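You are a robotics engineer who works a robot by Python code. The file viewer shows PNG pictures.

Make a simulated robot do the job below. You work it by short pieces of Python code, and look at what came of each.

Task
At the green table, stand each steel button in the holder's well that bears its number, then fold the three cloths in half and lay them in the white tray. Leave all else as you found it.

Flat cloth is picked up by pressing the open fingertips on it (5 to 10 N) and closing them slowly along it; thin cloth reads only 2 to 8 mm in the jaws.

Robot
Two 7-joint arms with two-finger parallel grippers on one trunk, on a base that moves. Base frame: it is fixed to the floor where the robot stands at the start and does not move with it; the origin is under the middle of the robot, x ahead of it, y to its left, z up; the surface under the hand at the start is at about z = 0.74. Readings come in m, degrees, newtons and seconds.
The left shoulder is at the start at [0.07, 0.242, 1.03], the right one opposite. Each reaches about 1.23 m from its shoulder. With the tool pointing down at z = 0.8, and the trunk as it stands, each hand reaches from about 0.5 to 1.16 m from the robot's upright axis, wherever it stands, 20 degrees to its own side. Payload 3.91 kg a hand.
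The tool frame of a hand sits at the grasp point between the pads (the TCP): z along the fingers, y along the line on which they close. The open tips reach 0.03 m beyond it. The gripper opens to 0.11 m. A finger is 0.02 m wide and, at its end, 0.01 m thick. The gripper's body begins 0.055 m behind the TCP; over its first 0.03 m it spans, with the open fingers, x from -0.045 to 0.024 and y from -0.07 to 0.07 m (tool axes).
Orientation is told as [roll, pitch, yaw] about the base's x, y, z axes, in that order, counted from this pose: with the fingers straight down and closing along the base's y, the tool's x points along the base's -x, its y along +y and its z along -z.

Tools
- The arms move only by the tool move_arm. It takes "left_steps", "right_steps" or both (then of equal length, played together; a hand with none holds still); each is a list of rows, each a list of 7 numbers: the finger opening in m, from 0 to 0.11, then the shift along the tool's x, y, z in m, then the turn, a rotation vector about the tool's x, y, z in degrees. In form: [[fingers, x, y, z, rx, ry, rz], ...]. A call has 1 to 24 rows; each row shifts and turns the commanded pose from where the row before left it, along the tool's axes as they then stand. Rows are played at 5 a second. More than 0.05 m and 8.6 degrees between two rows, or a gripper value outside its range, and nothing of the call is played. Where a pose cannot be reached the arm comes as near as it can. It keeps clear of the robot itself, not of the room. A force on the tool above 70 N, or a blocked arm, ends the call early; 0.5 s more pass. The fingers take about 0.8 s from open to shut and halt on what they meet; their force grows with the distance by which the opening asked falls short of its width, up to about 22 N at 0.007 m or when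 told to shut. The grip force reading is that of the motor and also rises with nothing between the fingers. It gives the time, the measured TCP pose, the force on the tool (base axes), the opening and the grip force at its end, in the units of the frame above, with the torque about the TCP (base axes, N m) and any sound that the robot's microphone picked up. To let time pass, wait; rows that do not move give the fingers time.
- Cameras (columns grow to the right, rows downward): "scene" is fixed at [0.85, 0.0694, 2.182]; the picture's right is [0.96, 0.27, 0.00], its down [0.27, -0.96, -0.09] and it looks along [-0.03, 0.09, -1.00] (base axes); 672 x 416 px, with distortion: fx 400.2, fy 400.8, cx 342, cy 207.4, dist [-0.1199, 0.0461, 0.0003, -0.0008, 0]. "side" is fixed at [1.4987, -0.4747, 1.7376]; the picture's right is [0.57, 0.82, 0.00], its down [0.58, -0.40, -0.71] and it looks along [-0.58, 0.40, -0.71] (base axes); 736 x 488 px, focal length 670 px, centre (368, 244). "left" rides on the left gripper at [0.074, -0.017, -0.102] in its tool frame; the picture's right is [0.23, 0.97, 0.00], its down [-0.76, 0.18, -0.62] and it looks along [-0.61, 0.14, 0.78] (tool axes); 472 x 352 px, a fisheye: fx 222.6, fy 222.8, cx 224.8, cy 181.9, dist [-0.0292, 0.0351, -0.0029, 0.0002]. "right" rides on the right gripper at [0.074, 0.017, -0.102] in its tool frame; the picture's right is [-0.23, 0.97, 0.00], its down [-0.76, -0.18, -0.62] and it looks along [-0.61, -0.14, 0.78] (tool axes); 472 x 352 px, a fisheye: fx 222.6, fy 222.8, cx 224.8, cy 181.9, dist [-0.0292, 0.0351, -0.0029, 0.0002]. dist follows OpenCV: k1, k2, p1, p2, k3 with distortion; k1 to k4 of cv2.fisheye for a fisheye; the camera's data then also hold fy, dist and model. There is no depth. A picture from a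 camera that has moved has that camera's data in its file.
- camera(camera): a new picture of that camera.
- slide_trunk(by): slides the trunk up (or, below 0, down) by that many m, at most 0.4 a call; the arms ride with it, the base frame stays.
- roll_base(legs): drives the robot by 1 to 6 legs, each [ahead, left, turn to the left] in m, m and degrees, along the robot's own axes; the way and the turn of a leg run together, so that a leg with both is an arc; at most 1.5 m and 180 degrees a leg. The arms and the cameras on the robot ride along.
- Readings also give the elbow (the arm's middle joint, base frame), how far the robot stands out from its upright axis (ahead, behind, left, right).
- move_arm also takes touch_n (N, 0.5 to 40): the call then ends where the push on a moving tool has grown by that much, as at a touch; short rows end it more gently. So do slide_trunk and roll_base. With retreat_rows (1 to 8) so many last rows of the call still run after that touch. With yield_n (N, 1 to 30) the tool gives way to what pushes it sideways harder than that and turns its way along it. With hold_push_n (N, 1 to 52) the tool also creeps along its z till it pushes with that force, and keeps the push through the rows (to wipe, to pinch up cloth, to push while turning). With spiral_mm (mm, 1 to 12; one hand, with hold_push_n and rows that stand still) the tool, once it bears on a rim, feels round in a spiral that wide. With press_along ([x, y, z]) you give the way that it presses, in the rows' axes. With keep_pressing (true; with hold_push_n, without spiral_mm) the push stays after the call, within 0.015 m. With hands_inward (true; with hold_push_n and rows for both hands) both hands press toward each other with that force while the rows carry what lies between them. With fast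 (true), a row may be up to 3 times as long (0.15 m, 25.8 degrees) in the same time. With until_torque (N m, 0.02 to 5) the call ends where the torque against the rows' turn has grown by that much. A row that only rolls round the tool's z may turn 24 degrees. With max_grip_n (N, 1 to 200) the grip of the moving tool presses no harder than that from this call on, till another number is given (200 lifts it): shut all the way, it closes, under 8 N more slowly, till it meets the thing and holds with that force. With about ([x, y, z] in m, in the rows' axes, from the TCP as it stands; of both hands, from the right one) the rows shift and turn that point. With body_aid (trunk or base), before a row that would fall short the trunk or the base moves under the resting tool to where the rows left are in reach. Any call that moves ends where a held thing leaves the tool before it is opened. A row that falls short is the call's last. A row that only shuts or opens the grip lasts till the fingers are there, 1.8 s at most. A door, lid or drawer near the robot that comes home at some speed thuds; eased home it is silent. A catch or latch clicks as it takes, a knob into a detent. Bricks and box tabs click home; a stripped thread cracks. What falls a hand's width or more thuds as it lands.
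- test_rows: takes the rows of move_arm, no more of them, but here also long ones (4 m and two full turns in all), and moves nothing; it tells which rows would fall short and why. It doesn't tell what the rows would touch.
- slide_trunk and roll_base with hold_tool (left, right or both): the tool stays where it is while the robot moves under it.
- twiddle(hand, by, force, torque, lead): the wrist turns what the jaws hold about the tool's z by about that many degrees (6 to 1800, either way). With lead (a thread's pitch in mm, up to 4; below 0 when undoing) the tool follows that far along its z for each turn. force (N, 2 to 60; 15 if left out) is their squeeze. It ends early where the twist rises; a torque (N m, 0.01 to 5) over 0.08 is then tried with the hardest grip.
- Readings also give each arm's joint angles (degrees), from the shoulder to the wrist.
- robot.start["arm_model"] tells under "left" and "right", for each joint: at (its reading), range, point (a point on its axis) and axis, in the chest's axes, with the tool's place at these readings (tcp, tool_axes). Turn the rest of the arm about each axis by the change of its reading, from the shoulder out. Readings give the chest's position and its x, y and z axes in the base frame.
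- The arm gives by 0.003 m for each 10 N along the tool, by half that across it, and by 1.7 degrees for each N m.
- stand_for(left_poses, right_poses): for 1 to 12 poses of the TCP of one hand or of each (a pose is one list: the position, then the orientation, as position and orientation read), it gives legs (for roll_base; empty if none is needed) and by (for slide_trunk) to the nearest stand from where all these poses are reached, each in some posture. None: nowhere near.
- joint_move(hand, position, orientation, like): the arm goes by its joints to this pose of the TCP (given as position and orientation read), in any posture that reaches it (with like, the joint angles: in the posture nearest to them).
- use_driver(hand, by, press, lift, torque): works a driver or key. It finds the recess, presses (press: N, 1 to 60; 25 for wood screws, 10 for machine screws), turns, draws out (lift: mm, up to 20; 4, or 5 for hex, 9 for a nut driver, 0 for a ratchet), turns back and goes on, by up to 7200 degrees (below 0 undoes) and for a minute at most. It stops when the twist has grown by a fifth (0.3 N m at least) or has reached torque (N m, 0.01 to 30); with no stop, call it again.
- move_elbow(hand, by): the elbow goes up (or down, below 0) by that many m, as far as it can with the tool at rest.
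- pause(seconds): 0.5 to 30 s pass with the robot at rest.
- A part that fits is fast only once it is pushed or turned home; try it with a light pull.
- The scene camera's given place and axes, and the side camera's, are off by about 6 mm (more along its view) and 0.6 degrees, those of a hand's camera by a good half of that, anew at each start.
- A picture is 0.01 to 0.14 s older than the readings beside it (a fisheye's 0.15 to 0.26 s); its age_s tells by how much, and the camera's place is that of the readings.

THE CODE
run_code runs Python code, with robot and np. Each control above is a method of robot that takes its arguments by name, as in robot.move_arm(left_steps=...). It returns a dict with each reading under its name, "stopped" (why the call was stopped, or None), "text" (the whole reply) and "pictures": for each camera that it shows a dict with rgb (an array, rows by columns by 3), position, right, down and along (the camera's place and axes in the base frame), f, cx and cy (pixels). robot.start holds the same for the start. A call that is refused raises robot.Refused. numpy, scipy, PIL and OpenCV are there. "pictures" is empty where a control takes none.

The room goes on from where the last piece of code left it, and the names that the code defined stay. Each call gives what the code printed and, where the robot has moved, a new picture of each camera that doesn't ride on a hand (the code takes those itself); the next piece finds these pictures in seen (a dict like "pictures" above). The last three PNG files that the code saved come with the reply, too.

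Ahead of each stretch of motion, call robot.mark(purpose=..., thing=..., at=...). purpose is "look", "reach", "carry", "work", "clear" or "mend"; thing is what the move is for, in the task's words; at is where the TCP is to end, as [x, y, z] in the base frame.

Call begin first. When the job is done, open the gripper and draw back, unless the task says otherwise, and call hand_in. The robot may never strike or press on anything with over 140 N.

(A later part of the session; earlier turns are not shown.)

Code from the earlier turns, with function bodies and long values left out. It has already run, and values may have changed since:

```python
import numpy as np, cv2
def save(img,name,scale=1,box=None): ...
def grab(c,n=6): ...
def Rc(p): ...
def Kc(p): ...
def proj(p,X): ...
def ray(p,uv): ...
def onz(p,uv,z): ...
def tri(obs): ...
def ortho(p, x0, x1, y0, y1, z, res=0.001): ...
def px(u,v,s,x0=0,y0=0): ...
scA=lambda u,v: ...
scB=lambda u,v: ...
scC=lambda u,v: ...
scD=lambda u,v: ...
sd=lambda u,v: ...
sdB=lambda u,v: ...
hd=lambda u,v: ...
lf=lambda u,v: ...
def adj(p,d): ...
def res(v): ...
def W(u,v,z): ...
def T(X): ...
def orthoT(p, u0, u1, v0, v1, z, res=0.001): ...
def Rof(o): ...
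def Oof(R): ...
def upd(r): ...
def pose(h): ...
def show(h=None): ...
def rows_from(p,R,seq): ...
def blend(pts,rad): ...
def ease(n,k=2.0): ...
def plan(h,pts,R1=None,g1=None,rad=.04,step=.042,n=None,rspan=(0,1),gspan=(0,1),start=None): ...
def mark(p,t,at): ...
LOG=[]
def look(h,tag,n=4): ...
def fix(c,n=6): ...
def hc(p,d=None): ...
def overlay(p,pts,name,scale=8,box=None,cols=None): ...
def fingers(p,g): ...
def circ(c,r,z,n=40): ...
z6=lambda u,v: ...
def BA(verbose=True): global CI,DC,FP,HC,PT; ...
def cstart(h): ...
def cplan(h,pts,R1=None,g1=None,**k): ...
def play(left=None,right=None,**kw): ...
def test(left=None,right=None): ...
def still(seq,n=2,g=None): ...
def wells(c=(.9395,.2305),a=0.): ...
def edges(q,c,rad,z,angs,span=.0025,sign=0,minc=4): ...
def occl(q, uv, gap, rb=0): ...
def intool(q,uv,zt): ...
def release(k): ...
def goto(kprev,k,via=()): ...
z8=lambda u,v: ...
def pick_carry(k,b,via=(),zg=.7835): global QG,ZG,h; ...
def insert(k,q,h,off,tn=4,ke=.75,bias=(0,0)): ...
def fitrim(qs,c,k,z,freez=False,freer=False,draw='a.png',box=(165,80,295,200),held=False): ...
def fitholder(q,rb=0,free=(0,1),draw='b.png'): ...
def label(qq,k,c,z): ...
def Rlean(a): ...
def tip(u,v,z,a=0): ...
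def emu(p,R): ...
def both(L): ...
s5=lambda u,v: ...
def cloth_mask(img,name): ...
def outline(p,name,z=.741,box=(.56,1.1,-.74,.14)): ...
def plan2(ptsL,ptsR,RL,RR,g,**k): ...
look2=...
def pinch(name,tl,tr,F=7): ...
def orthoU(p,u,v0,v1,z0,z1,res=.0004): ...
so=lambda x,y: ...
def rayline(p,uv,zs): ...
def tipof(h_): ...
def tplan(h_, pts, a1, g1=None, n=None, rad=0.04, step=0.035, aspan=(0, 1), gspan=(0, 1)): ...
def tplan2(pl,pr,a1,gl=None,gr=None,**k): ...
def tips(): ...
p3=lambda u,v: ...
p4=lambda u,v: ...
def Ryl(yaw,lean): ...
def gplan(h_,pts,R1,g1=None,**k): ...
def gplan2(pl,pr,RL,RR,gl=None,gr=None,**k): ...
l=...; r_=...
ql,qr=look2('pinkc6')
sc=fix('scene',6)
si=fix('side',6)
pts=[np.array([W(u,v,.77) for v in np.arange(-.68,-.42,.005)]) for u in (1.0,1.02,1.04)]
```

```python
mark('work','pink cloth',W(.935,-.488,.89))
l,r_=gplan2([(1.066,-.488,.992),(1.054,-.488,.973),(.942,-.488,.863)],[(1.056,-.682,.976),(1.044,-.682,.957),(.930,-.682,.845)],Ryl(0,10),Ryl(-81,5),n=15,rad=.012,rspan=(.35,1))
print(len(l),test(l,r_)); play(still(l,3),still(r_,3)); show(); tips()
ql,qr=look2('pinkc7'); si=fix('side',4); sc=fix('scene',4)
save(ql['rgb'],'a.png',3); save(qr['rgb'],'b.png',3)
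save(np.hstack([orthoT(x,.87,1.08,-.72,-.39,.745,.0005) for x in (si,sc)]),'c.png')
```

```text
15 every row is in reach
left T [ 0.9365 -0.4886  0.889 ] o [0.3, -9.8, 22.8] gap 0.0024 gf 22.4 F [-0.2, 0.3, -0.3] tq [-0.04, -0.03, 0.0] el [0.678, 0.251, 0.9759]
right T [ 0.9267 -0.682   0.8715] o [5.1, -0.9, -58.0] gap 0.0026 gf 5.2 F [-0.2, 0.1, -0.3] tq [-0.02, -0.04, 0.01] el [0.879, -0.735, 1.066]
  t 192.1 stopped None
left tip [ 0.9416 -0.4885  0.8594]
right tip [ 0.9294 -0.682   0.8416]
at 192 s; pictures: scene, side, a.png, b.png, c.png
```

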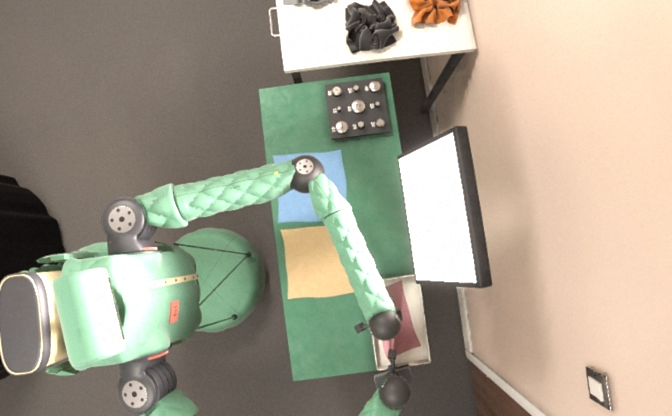

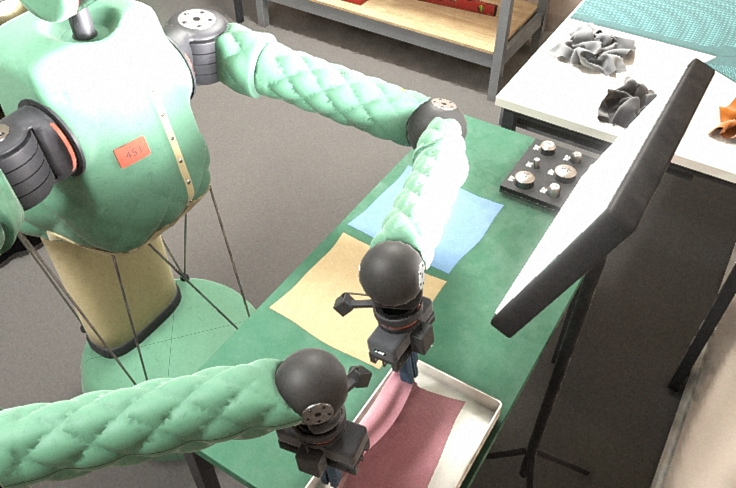

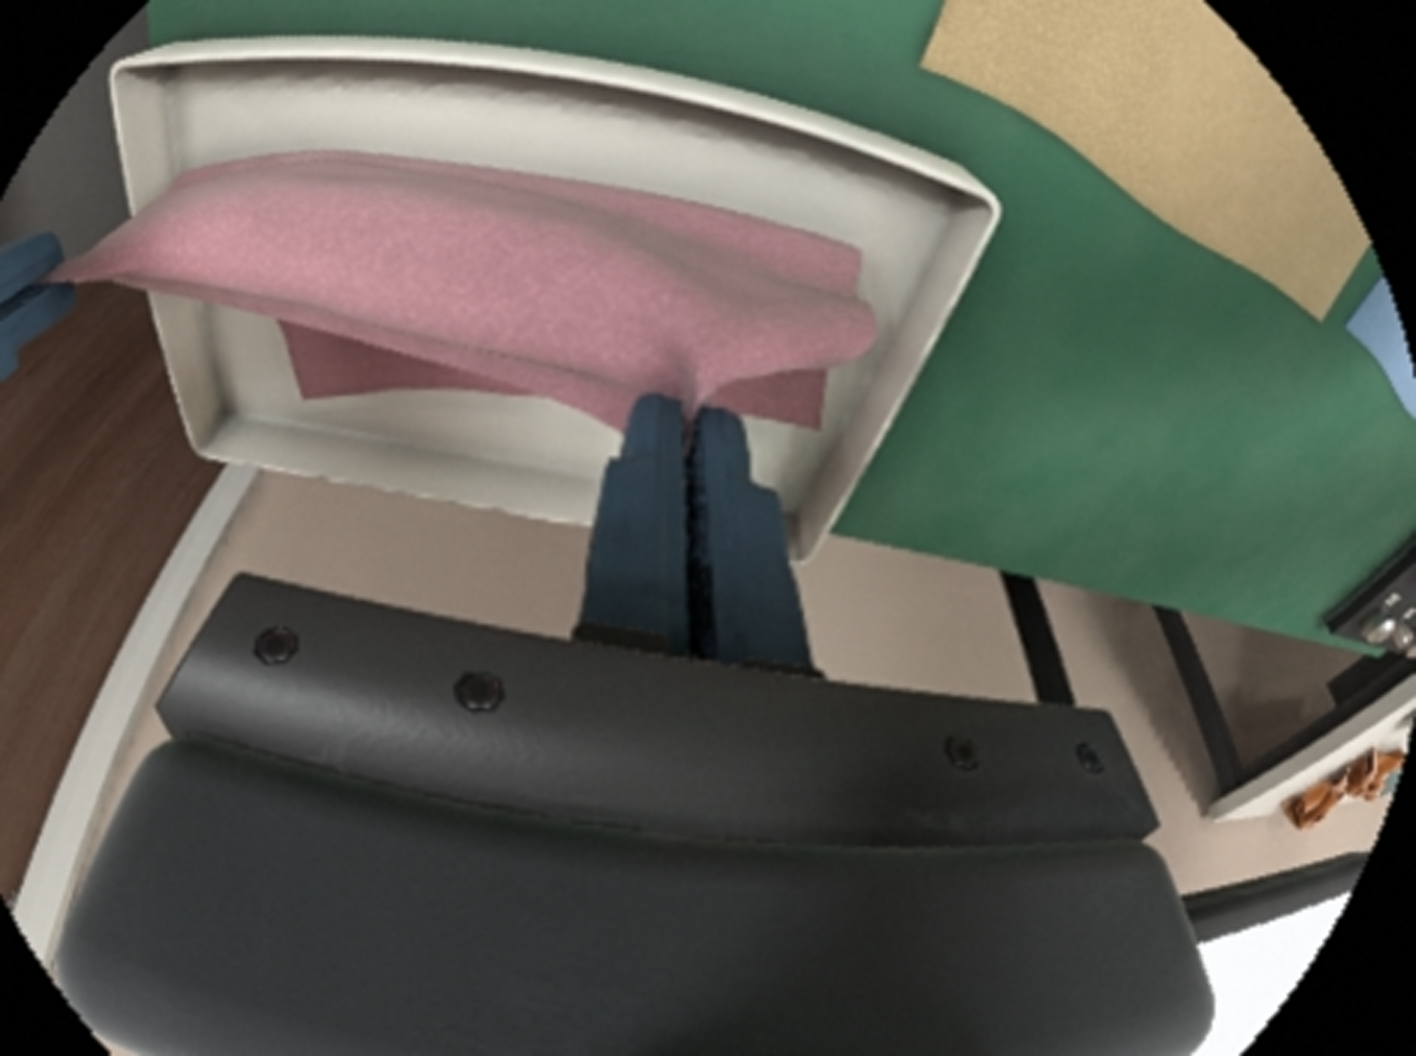

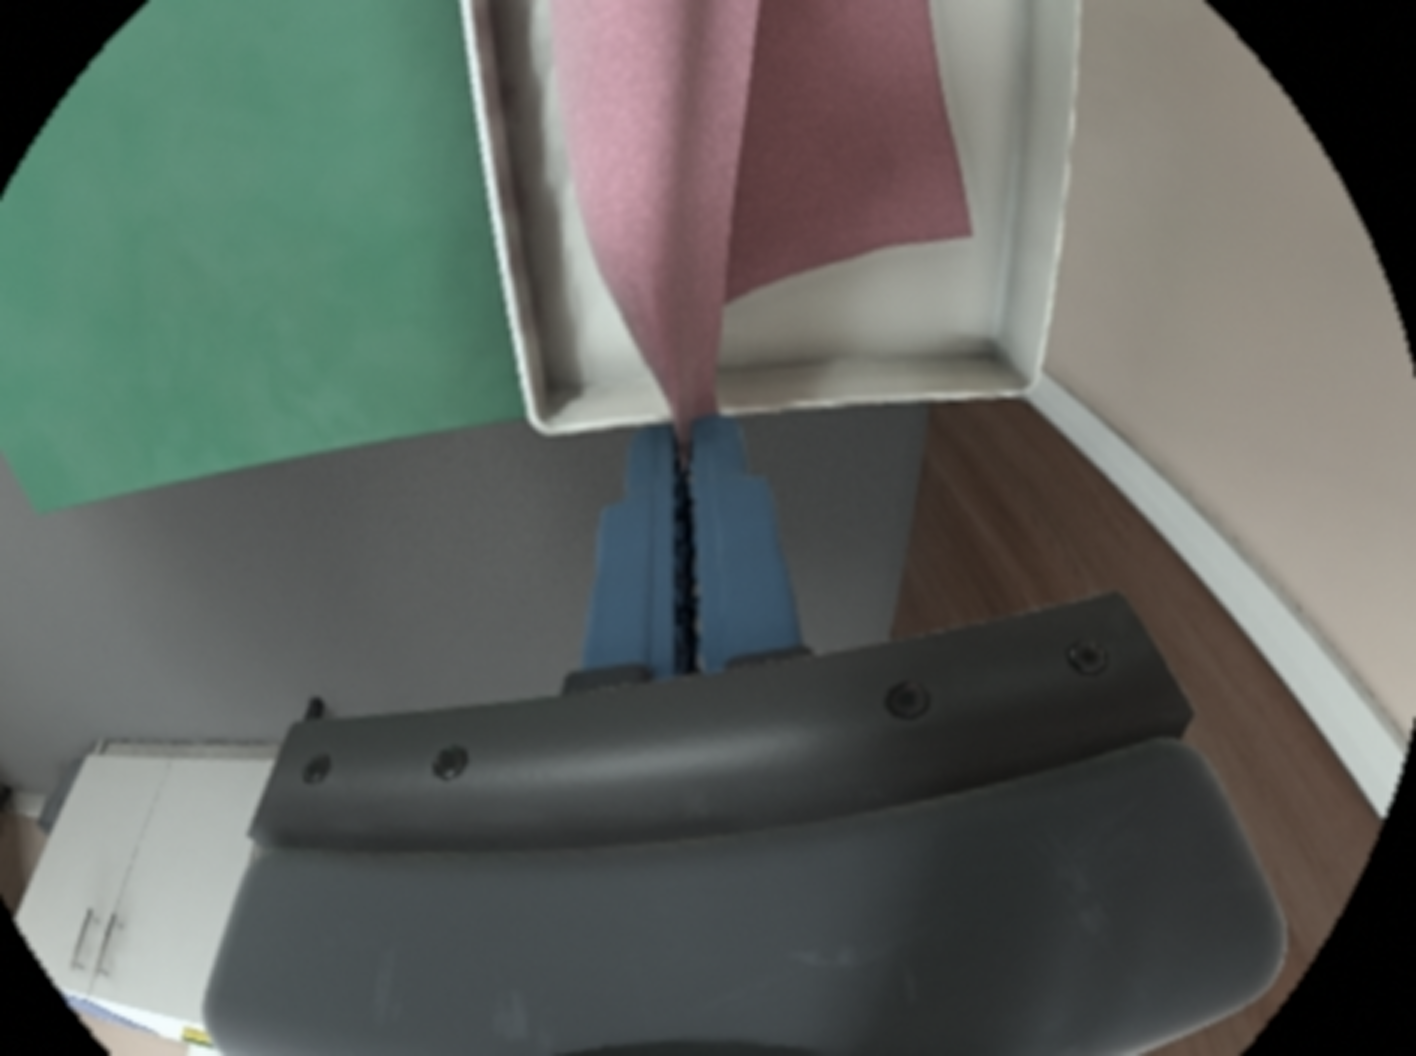

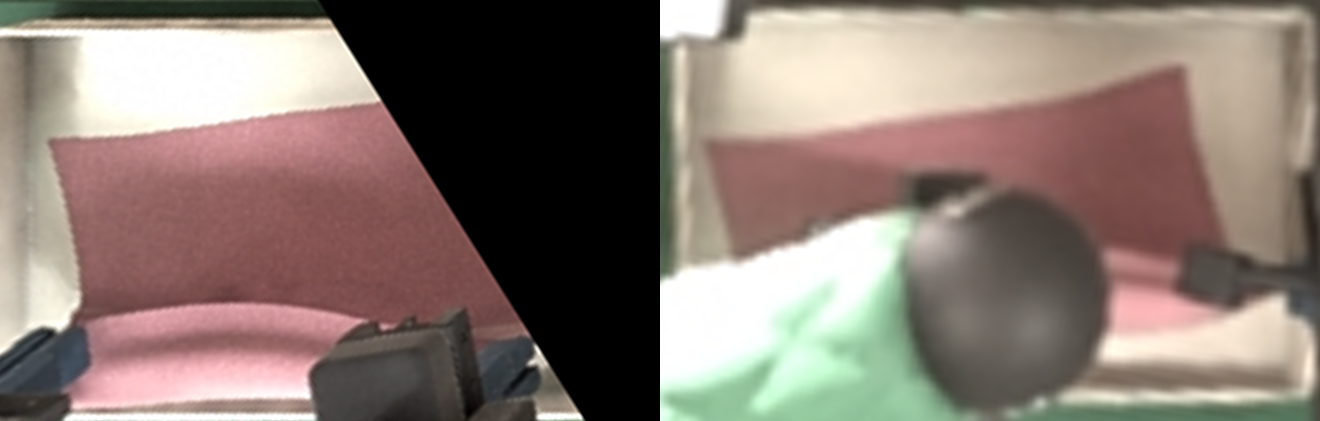

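```python
print(T(onz(ql,[p3(821,428),p3(303,399),p3(860,250),p3(185,178)],.745)).round(4),T(onz(qr,p3(971,236),.745)).round(4))
Cl=T(onz(ql,p3(821,428),.745))[0,:2]; Cr=(T(onz(qr,p3(971,236),.745))[0,:2]+T(onz(ql,p3(303,399),.745))[0,:2])/2
d=(Cr-Cl)/np.linalg.norm(Cr-Cl); n_=np.array([-d[1],d[0]]); ang=np.degrees(np.arctan2(n_[1],n_[0])); print(Cl,Cr,ang)
fl=Cl+.050*d-.007*n_; fr=Cr-.038*n_; print(fl,fr,np.linalg.norm(fl-fr))
mark('work','pink cloth',W(*fl,.782))
l,r_=gplan2([(*(fl-.090*n_),.846),(*(fl-.02*n_),.776),(*fl,.759)],[(*(fr-.090*n_),.841),(*(fr-.02*n_),.771),(*fr,.757)],Ryl(ang,10),Ryl(-81+ang,0),n=14,rad=.01,rspan=(0,.6))
print(len(l),test(l,r_)); play(still(l,3),still(r_,3)); show(); tips()
ql,qr=look2('pinkc8'); si=fix('side',4); sc=fix('scene',4)
save(ql['rgb'],'a.png',3); save(qr['rgb'],'b.png',3)
save(np.hstack([orthoT(x,.87,1.08,-.72,-.39,.746,.0005) for x in (si,ql)]),'c.png')
```

```text
[[ 1.0102 -0.4112  0.745 ]
 [ 1.0492 -0.6517  0.745 ]
 [ 0.9256 -0.4275  0.745 ]
 [ 0.9387 -0.6998  0.745 ]] [[ 1.0505 -0.6514  0.745 ]]
[ 1.01018661 -0.41116021] [ 1.04982883 -0.65155152] 9.364198945172655
[ 1.01141537 -0.46163288] [ 1.01233521 -0.65773448] 0.19610375890355872
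14 every row is in reach
left T [ 1.0054 -0.4612  0.7857] o [-1.3, -9.9, 32.2] gap 0.0024 gf 22.7 F [-0.5, 0.0, -0.2] tq [0.0, -0.05, -0.03] el [0.671, 0.249, 0.926]
right T [ 1.0116 -0.6574  0.7834] o [0.1, -0.2, -49.0] gap 0.0026 gf 5.1 F [-0.3, -0.1, -0.3] tq [0.01, -0.05, 0.02] el [0.919, -0.648, 1.03]
  t 195.7 stopped None
left tip [ 1.0106 -0.461   0.7562]
right tip [ 1.0117 -0.6575  0.7534]
at 196 s; pictures: scene, side, a.png, b.png, c.png
```

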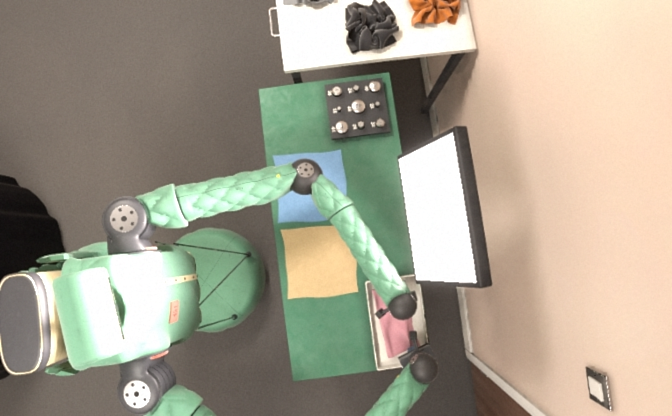

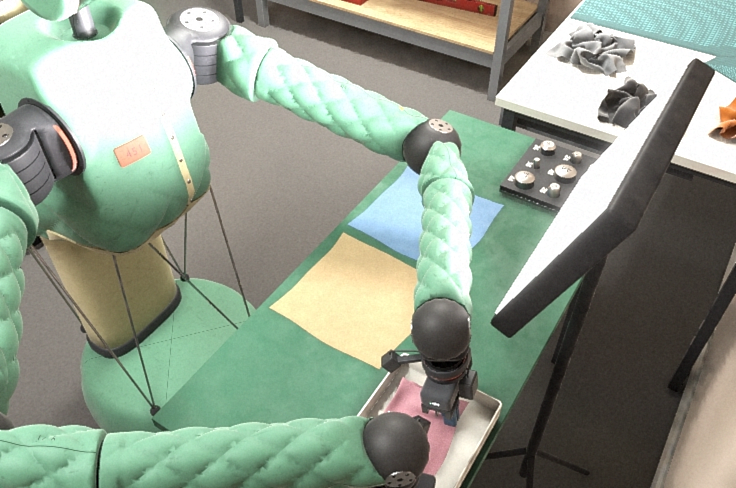

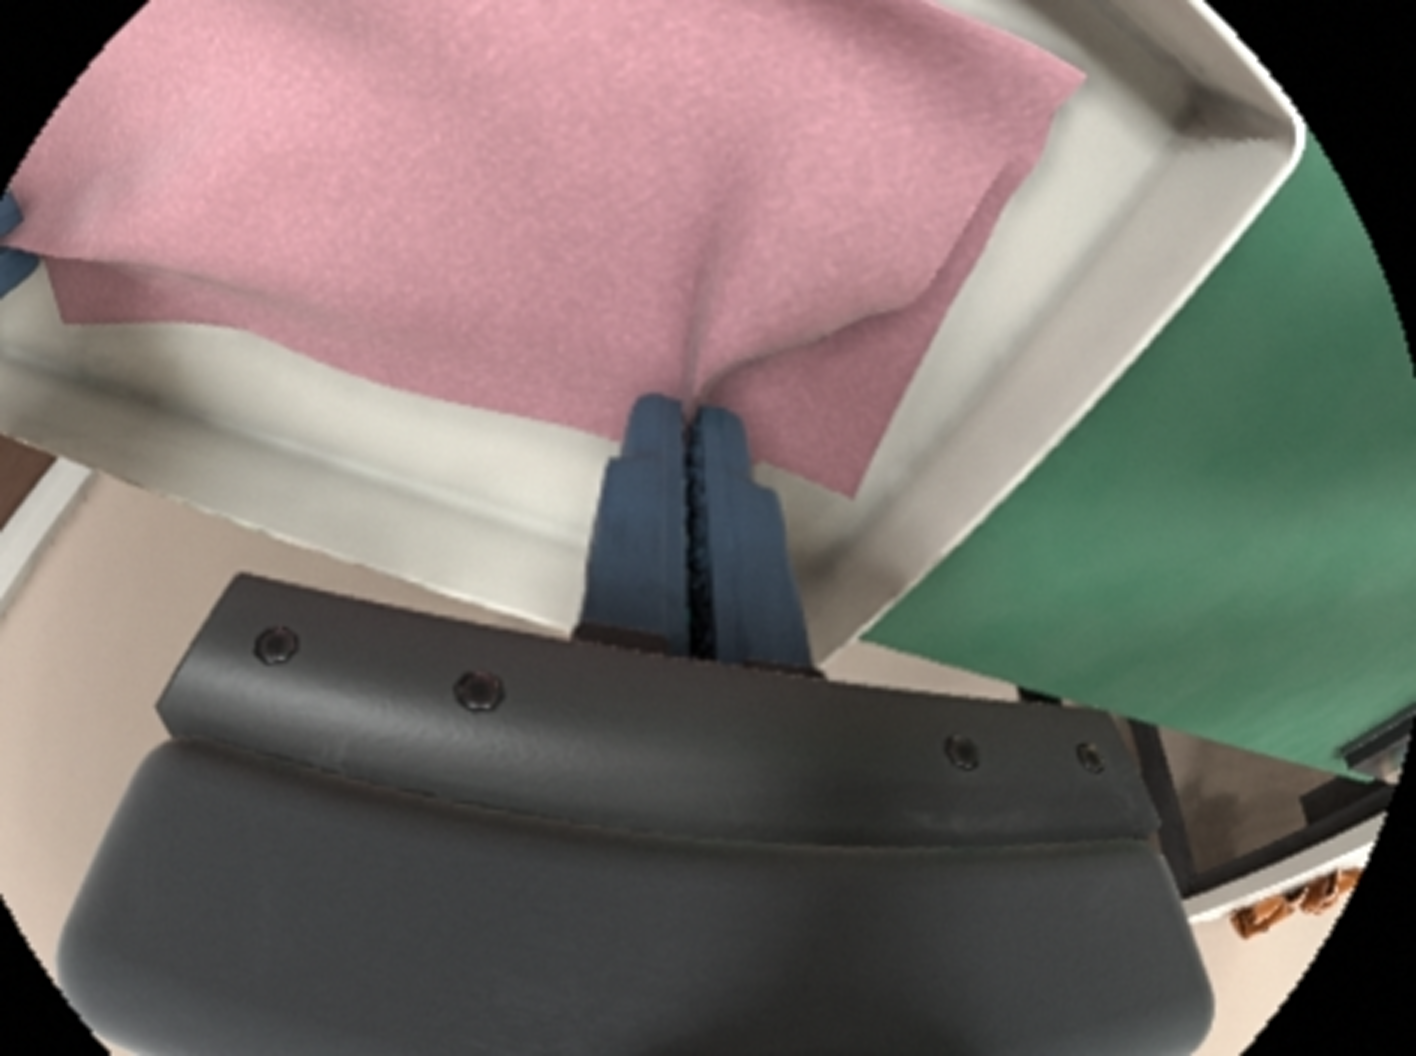

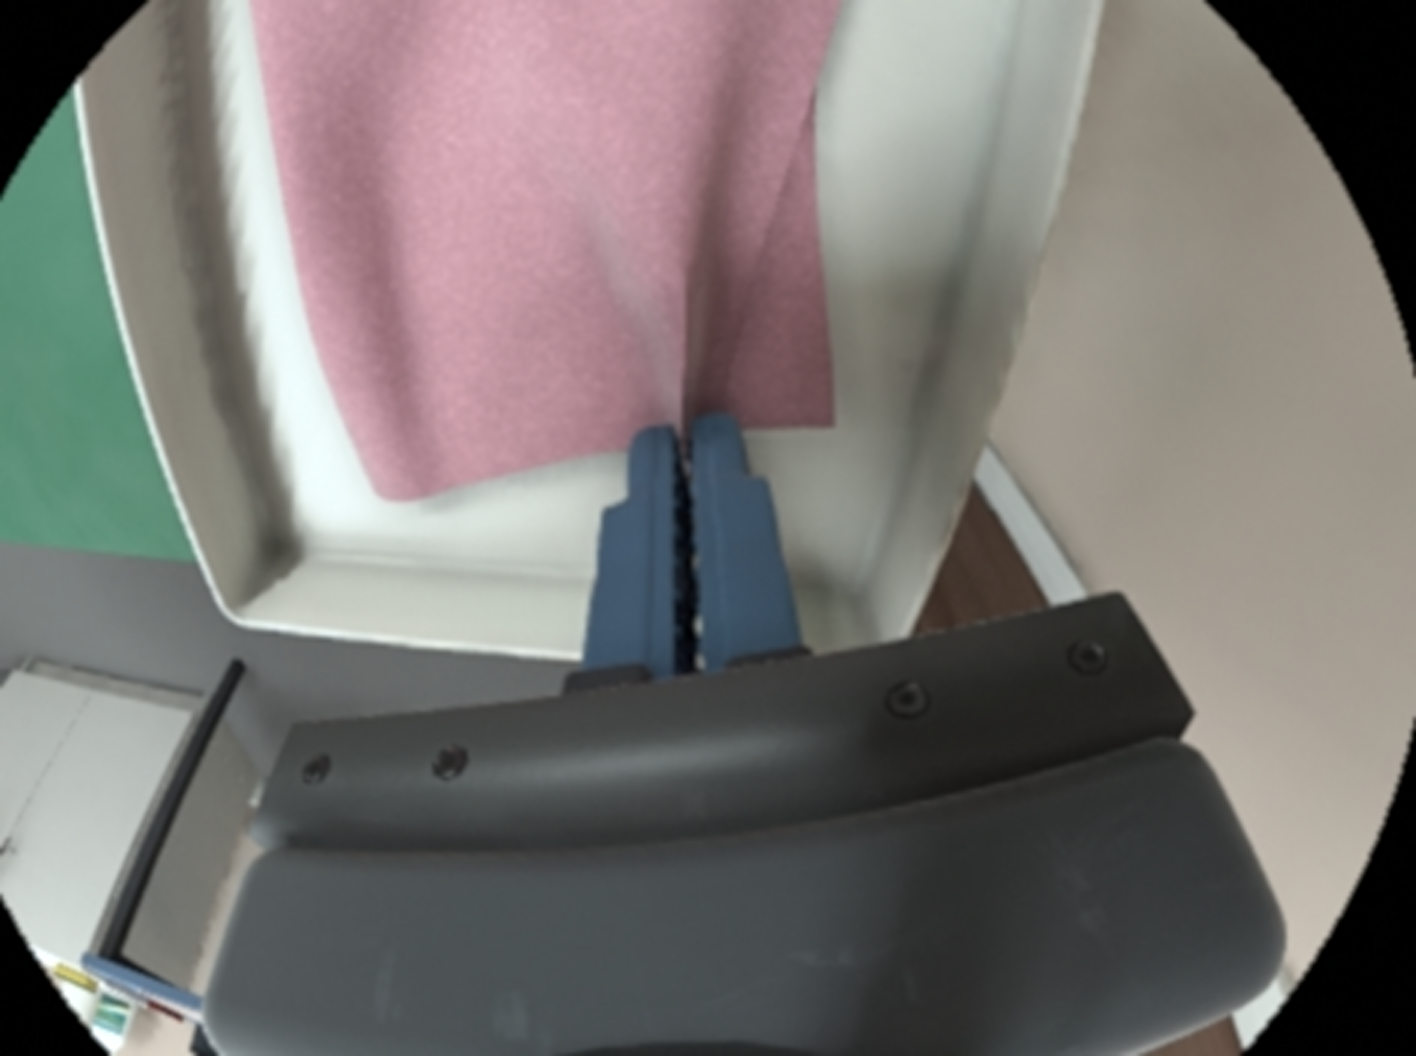

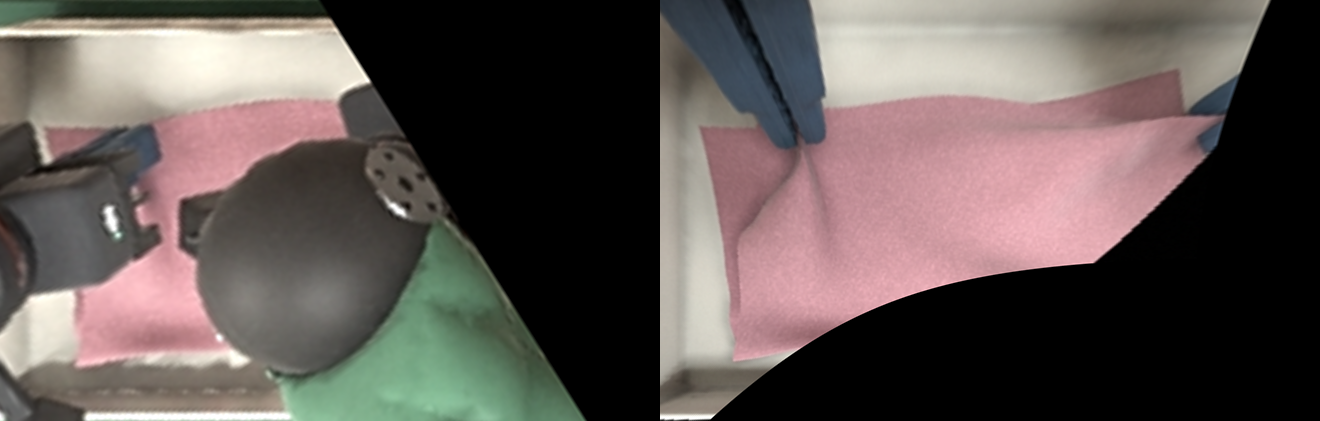

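```python
ql=hc(look('left','pinkc9',10)); im=ql['rgb'].astype(float); q2=np.clip((im-70)*1.9,0,255).astype(np.uint8)
save(q2,'a.png',9,(200,70,330,185)); si=fix('side',10); save(si['rgb'],'b.png',14,(420,385,490,450))
print(T(onz(ql,[p3(853,498),p3(64,323),p3(915,295),p3(1086,75)],.746)).round(4),T(onz(qr,[p3(833,427),p3(390,500)],.746)).round(4))
```

```text
[[ 1.0167 -0.4096  0.746 ]
 [ 1.0455 -0.6485  0.746 ]
 [ 0.9596 -0.4297  0.746 ]
 [ 0.8997 -0.4264  0.746 ]] [[ 1.0472 -0.6496  0.746 ]
 [ 0.9336 -0.6803  0.746 ]]
at 196 s; pictures: a.png, b.png
```

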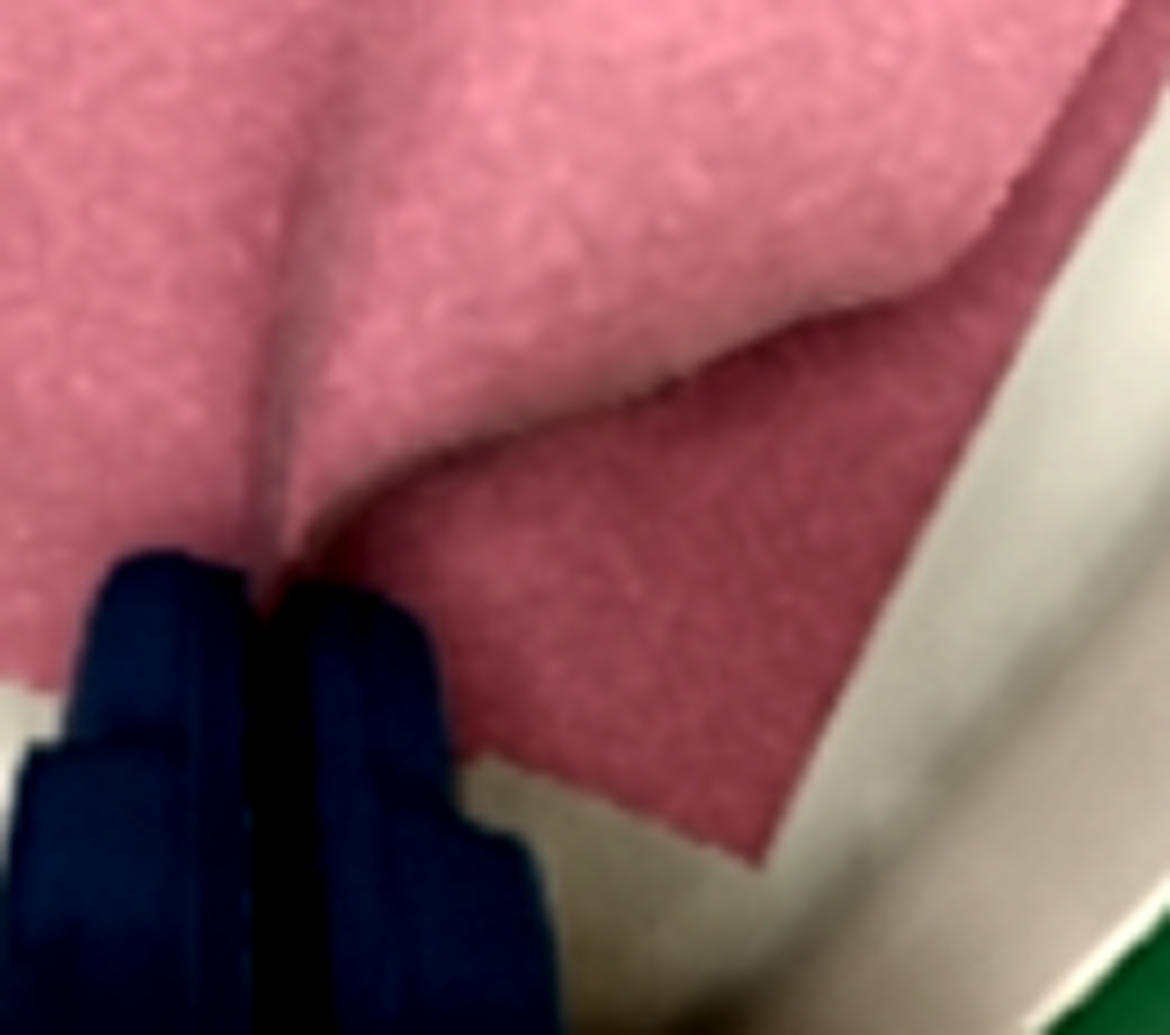

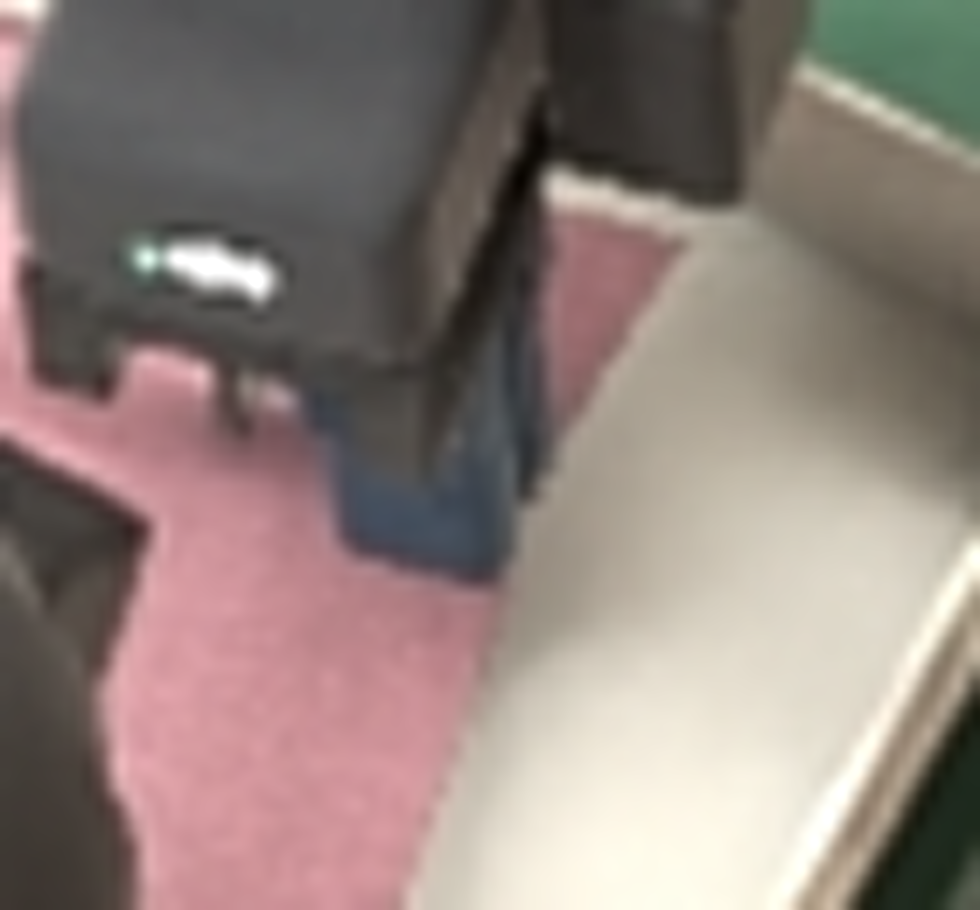

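```python
import inspect
tips()
ql,qr=look2('a')
```

```text
left tip [ 1.0106 -0.461   0.7562]
right tip [ 1.0117 -0.6575  0.7534]
at 196 s; pictures: none, as the robot has not moved
```

```python
ps=fix('side',6); pc=fix('scene',6)
save(np.hstack([ql['rgb'],qr['rgb']]),'h.png',2)
a=orthoT(ps,.85,1.12,-.75,-.35,.748,.0006); b=orthoT(pc,.85,1.12,-.75,-.35,.748,.0006)
save(np.hstack([a,b]),'o.png')
save(ps['rgb'],'s.png',1.5)
```

```text
at 196 s; pictures: h.png, o.png, s.png
```

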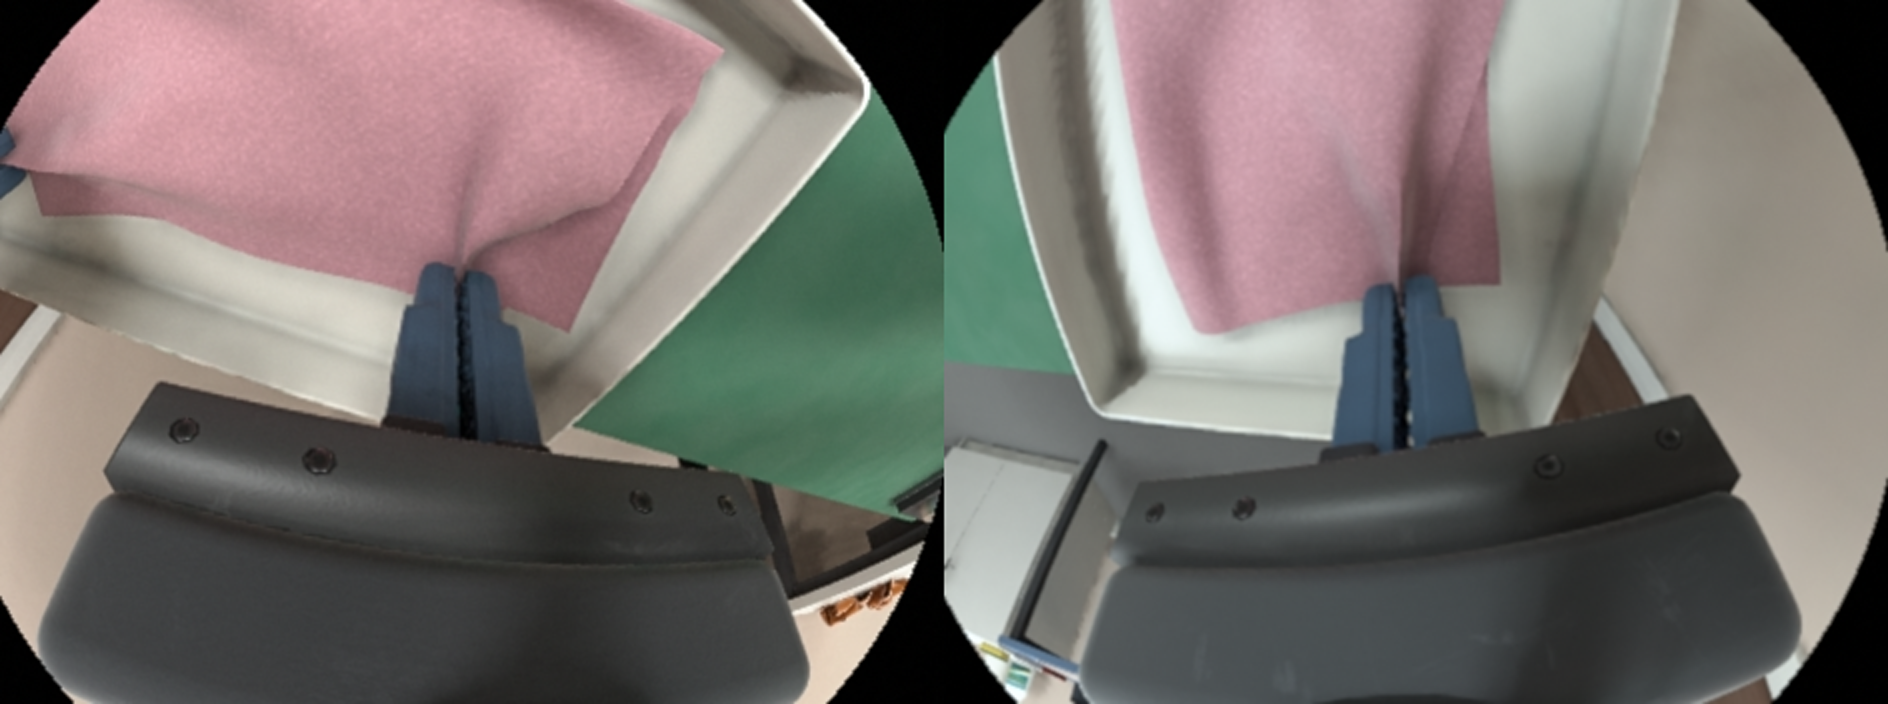

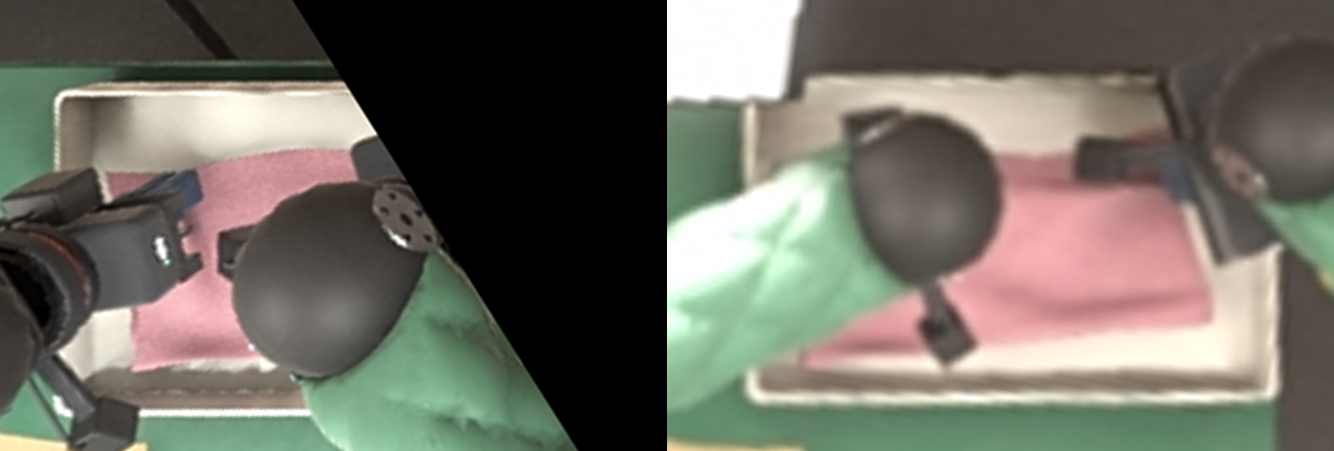

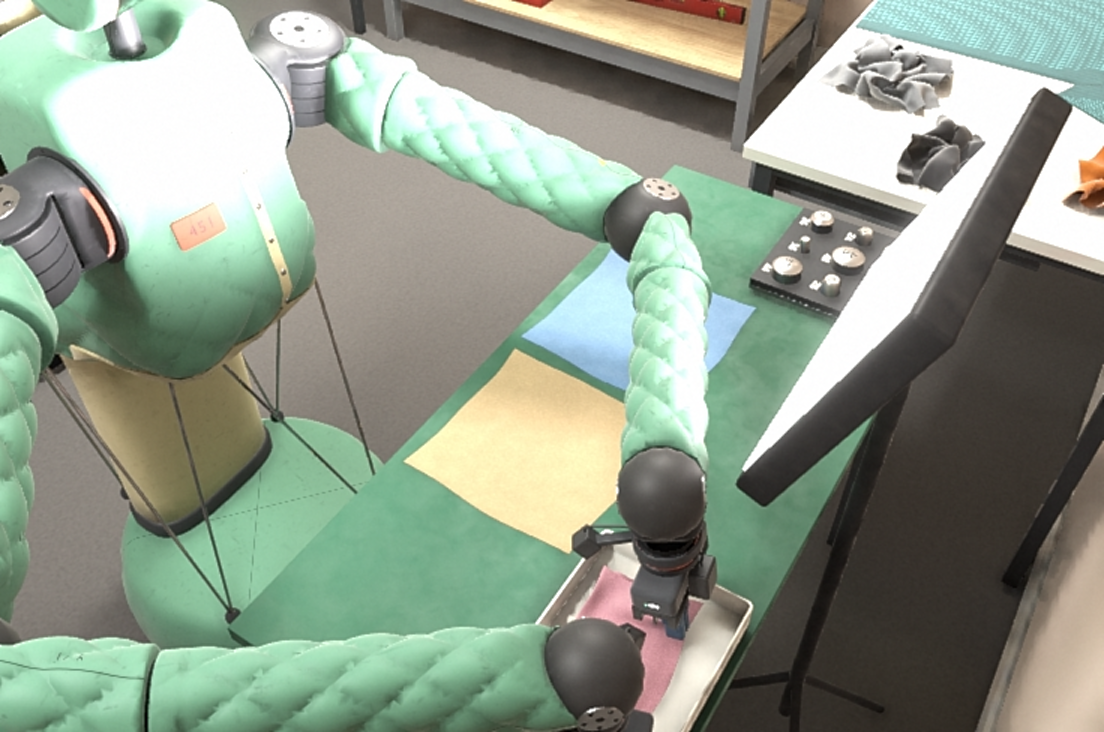

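```python
ql=hc(look('left','b',12)); qr=hc(look('right','b',12))
def enh(im,lo=2,hi=98):
    g=im.astype(float); l=np.percentile(g,lo); h=np.percentile(g,hi)
    return np.clip((g-l)/(h-l)*255,0,255).astype(np.uint8)
save(enh(ql['rgb'][10:200,170:390]),'l.png',5)
save(enh(qr['rgb'][20:200,150:320]),'r.png',5)
a=orthoT(ql,.87,1.08,-.72,-.38,.749,.0004); b=orthoT(qr,.87,1.08,-.72,-.38,.749,.0004)
save(np.vstack([a,b]),'o.png')
```

```text
at 196 s; pictures: l.png, r.png, o.png
```

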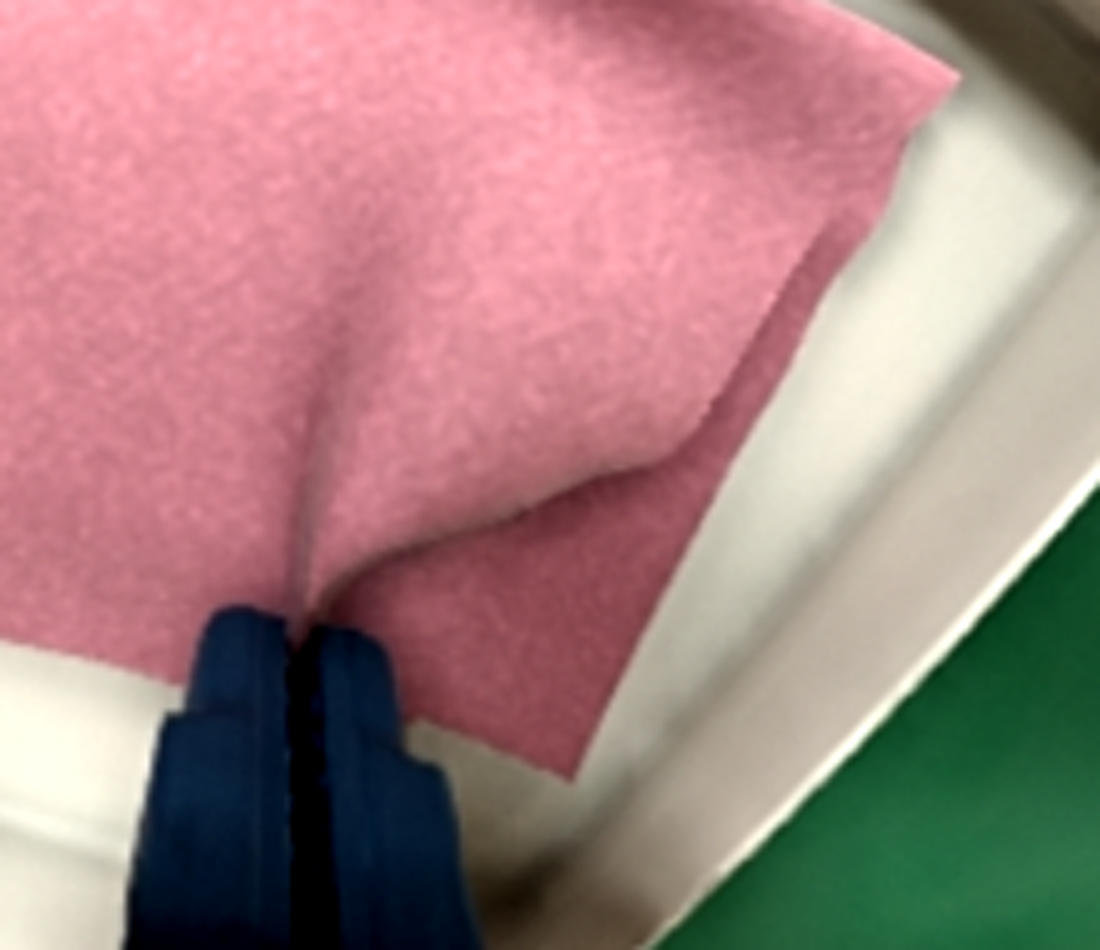

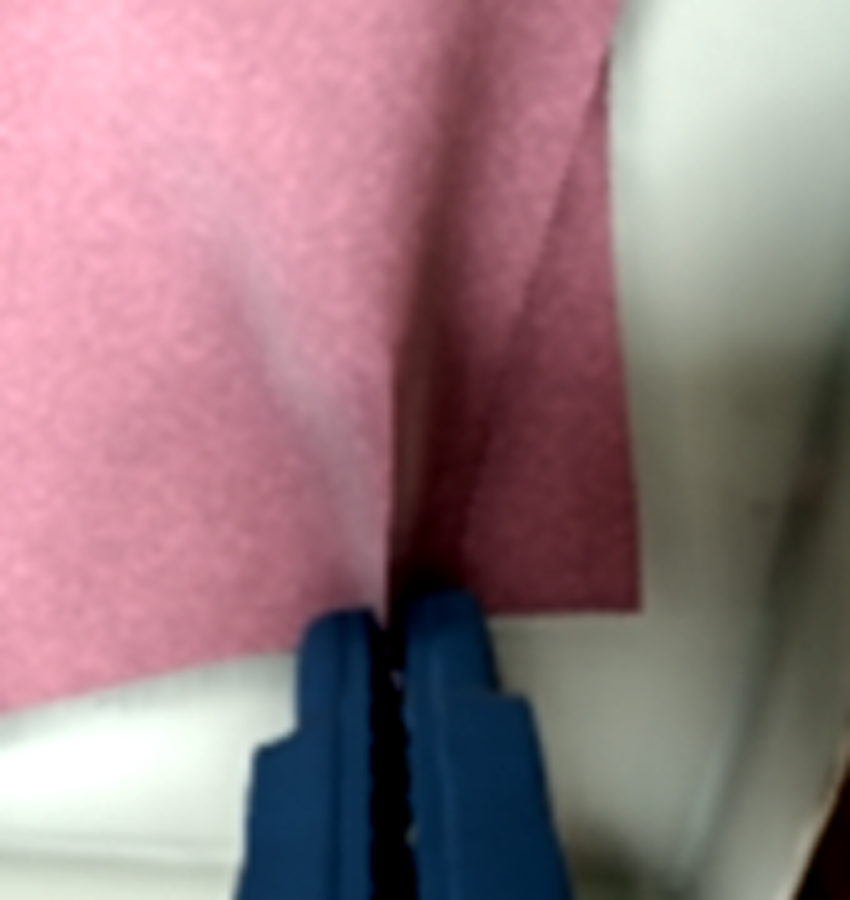

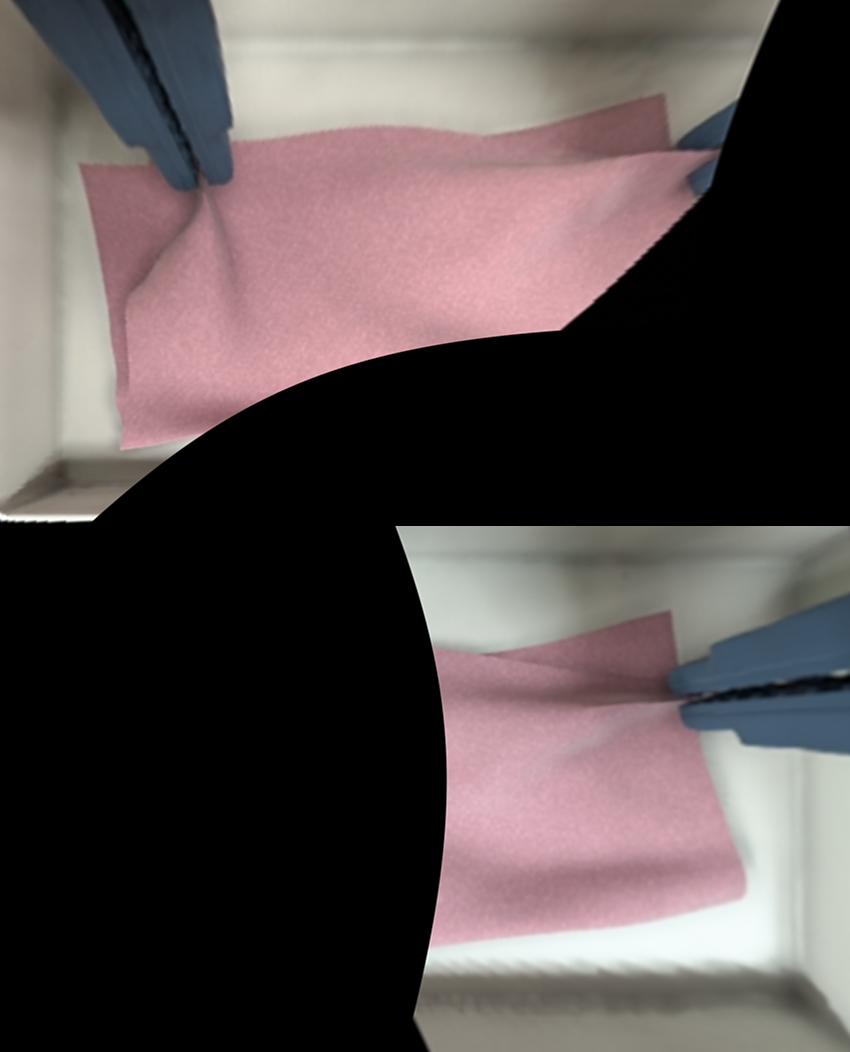

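```python
L=[p for p in LOG if p['hand']=='left']
for i,p in enumerate(L[-14:]): print(i,p['tag'],T(p['tcp']+.03*p['R'][:,2]).round(3),p['gap'])
ims=[]
for p in L[-10:-1]:
    im=p['rgb'][0:260,90:420].copy(); cv2.putText(im,p['tag'],(5,20),0,.6,(0,0,255),2); ims.append(im)
save(np.vstack([np.hstack(ims[i:i+3]) for i in (0,3,6)]),'m.png',1.7)
```

```text
0 pinkm2 [ 0.921 -0.454  0.751] 0.0239
1 pinkm3 [ 0.921 -0.454  0.751] 0.0239
2 pinkm4 [ 0.921 -0.454  0.782] 0.0239
3 pinkc [ 1.01  -0.46   0.757] 0.0404
4 pinkc2 [ 1.009 -0.463  0.747] 0.0043
5 pinkc3 [ 1.01  -0.463  0.747] 0.0043
6 pinkc4 [ 1.01  -0.463  0.747] 0.0043
7 pinkc5 [ 0.979 -0.475  0.847] 0.0024
8 pinkc6 [ 1.044 -0.48   1.001] 0.0024
9 pinkc7 [ 0.942 -0.488  0.859] 0.0024
10 pinkc8 [ 1.011 -0.461  0.756] 0.0024
11 pinkc9 [ 1.011 -0.461  0.756] 0.0024
12 a [ 1.011 -0.461  0.756] 0.0024
13 b [ 1.011 -0.461  0.756] 0.0024
at 196 s; pictures: m.png
```

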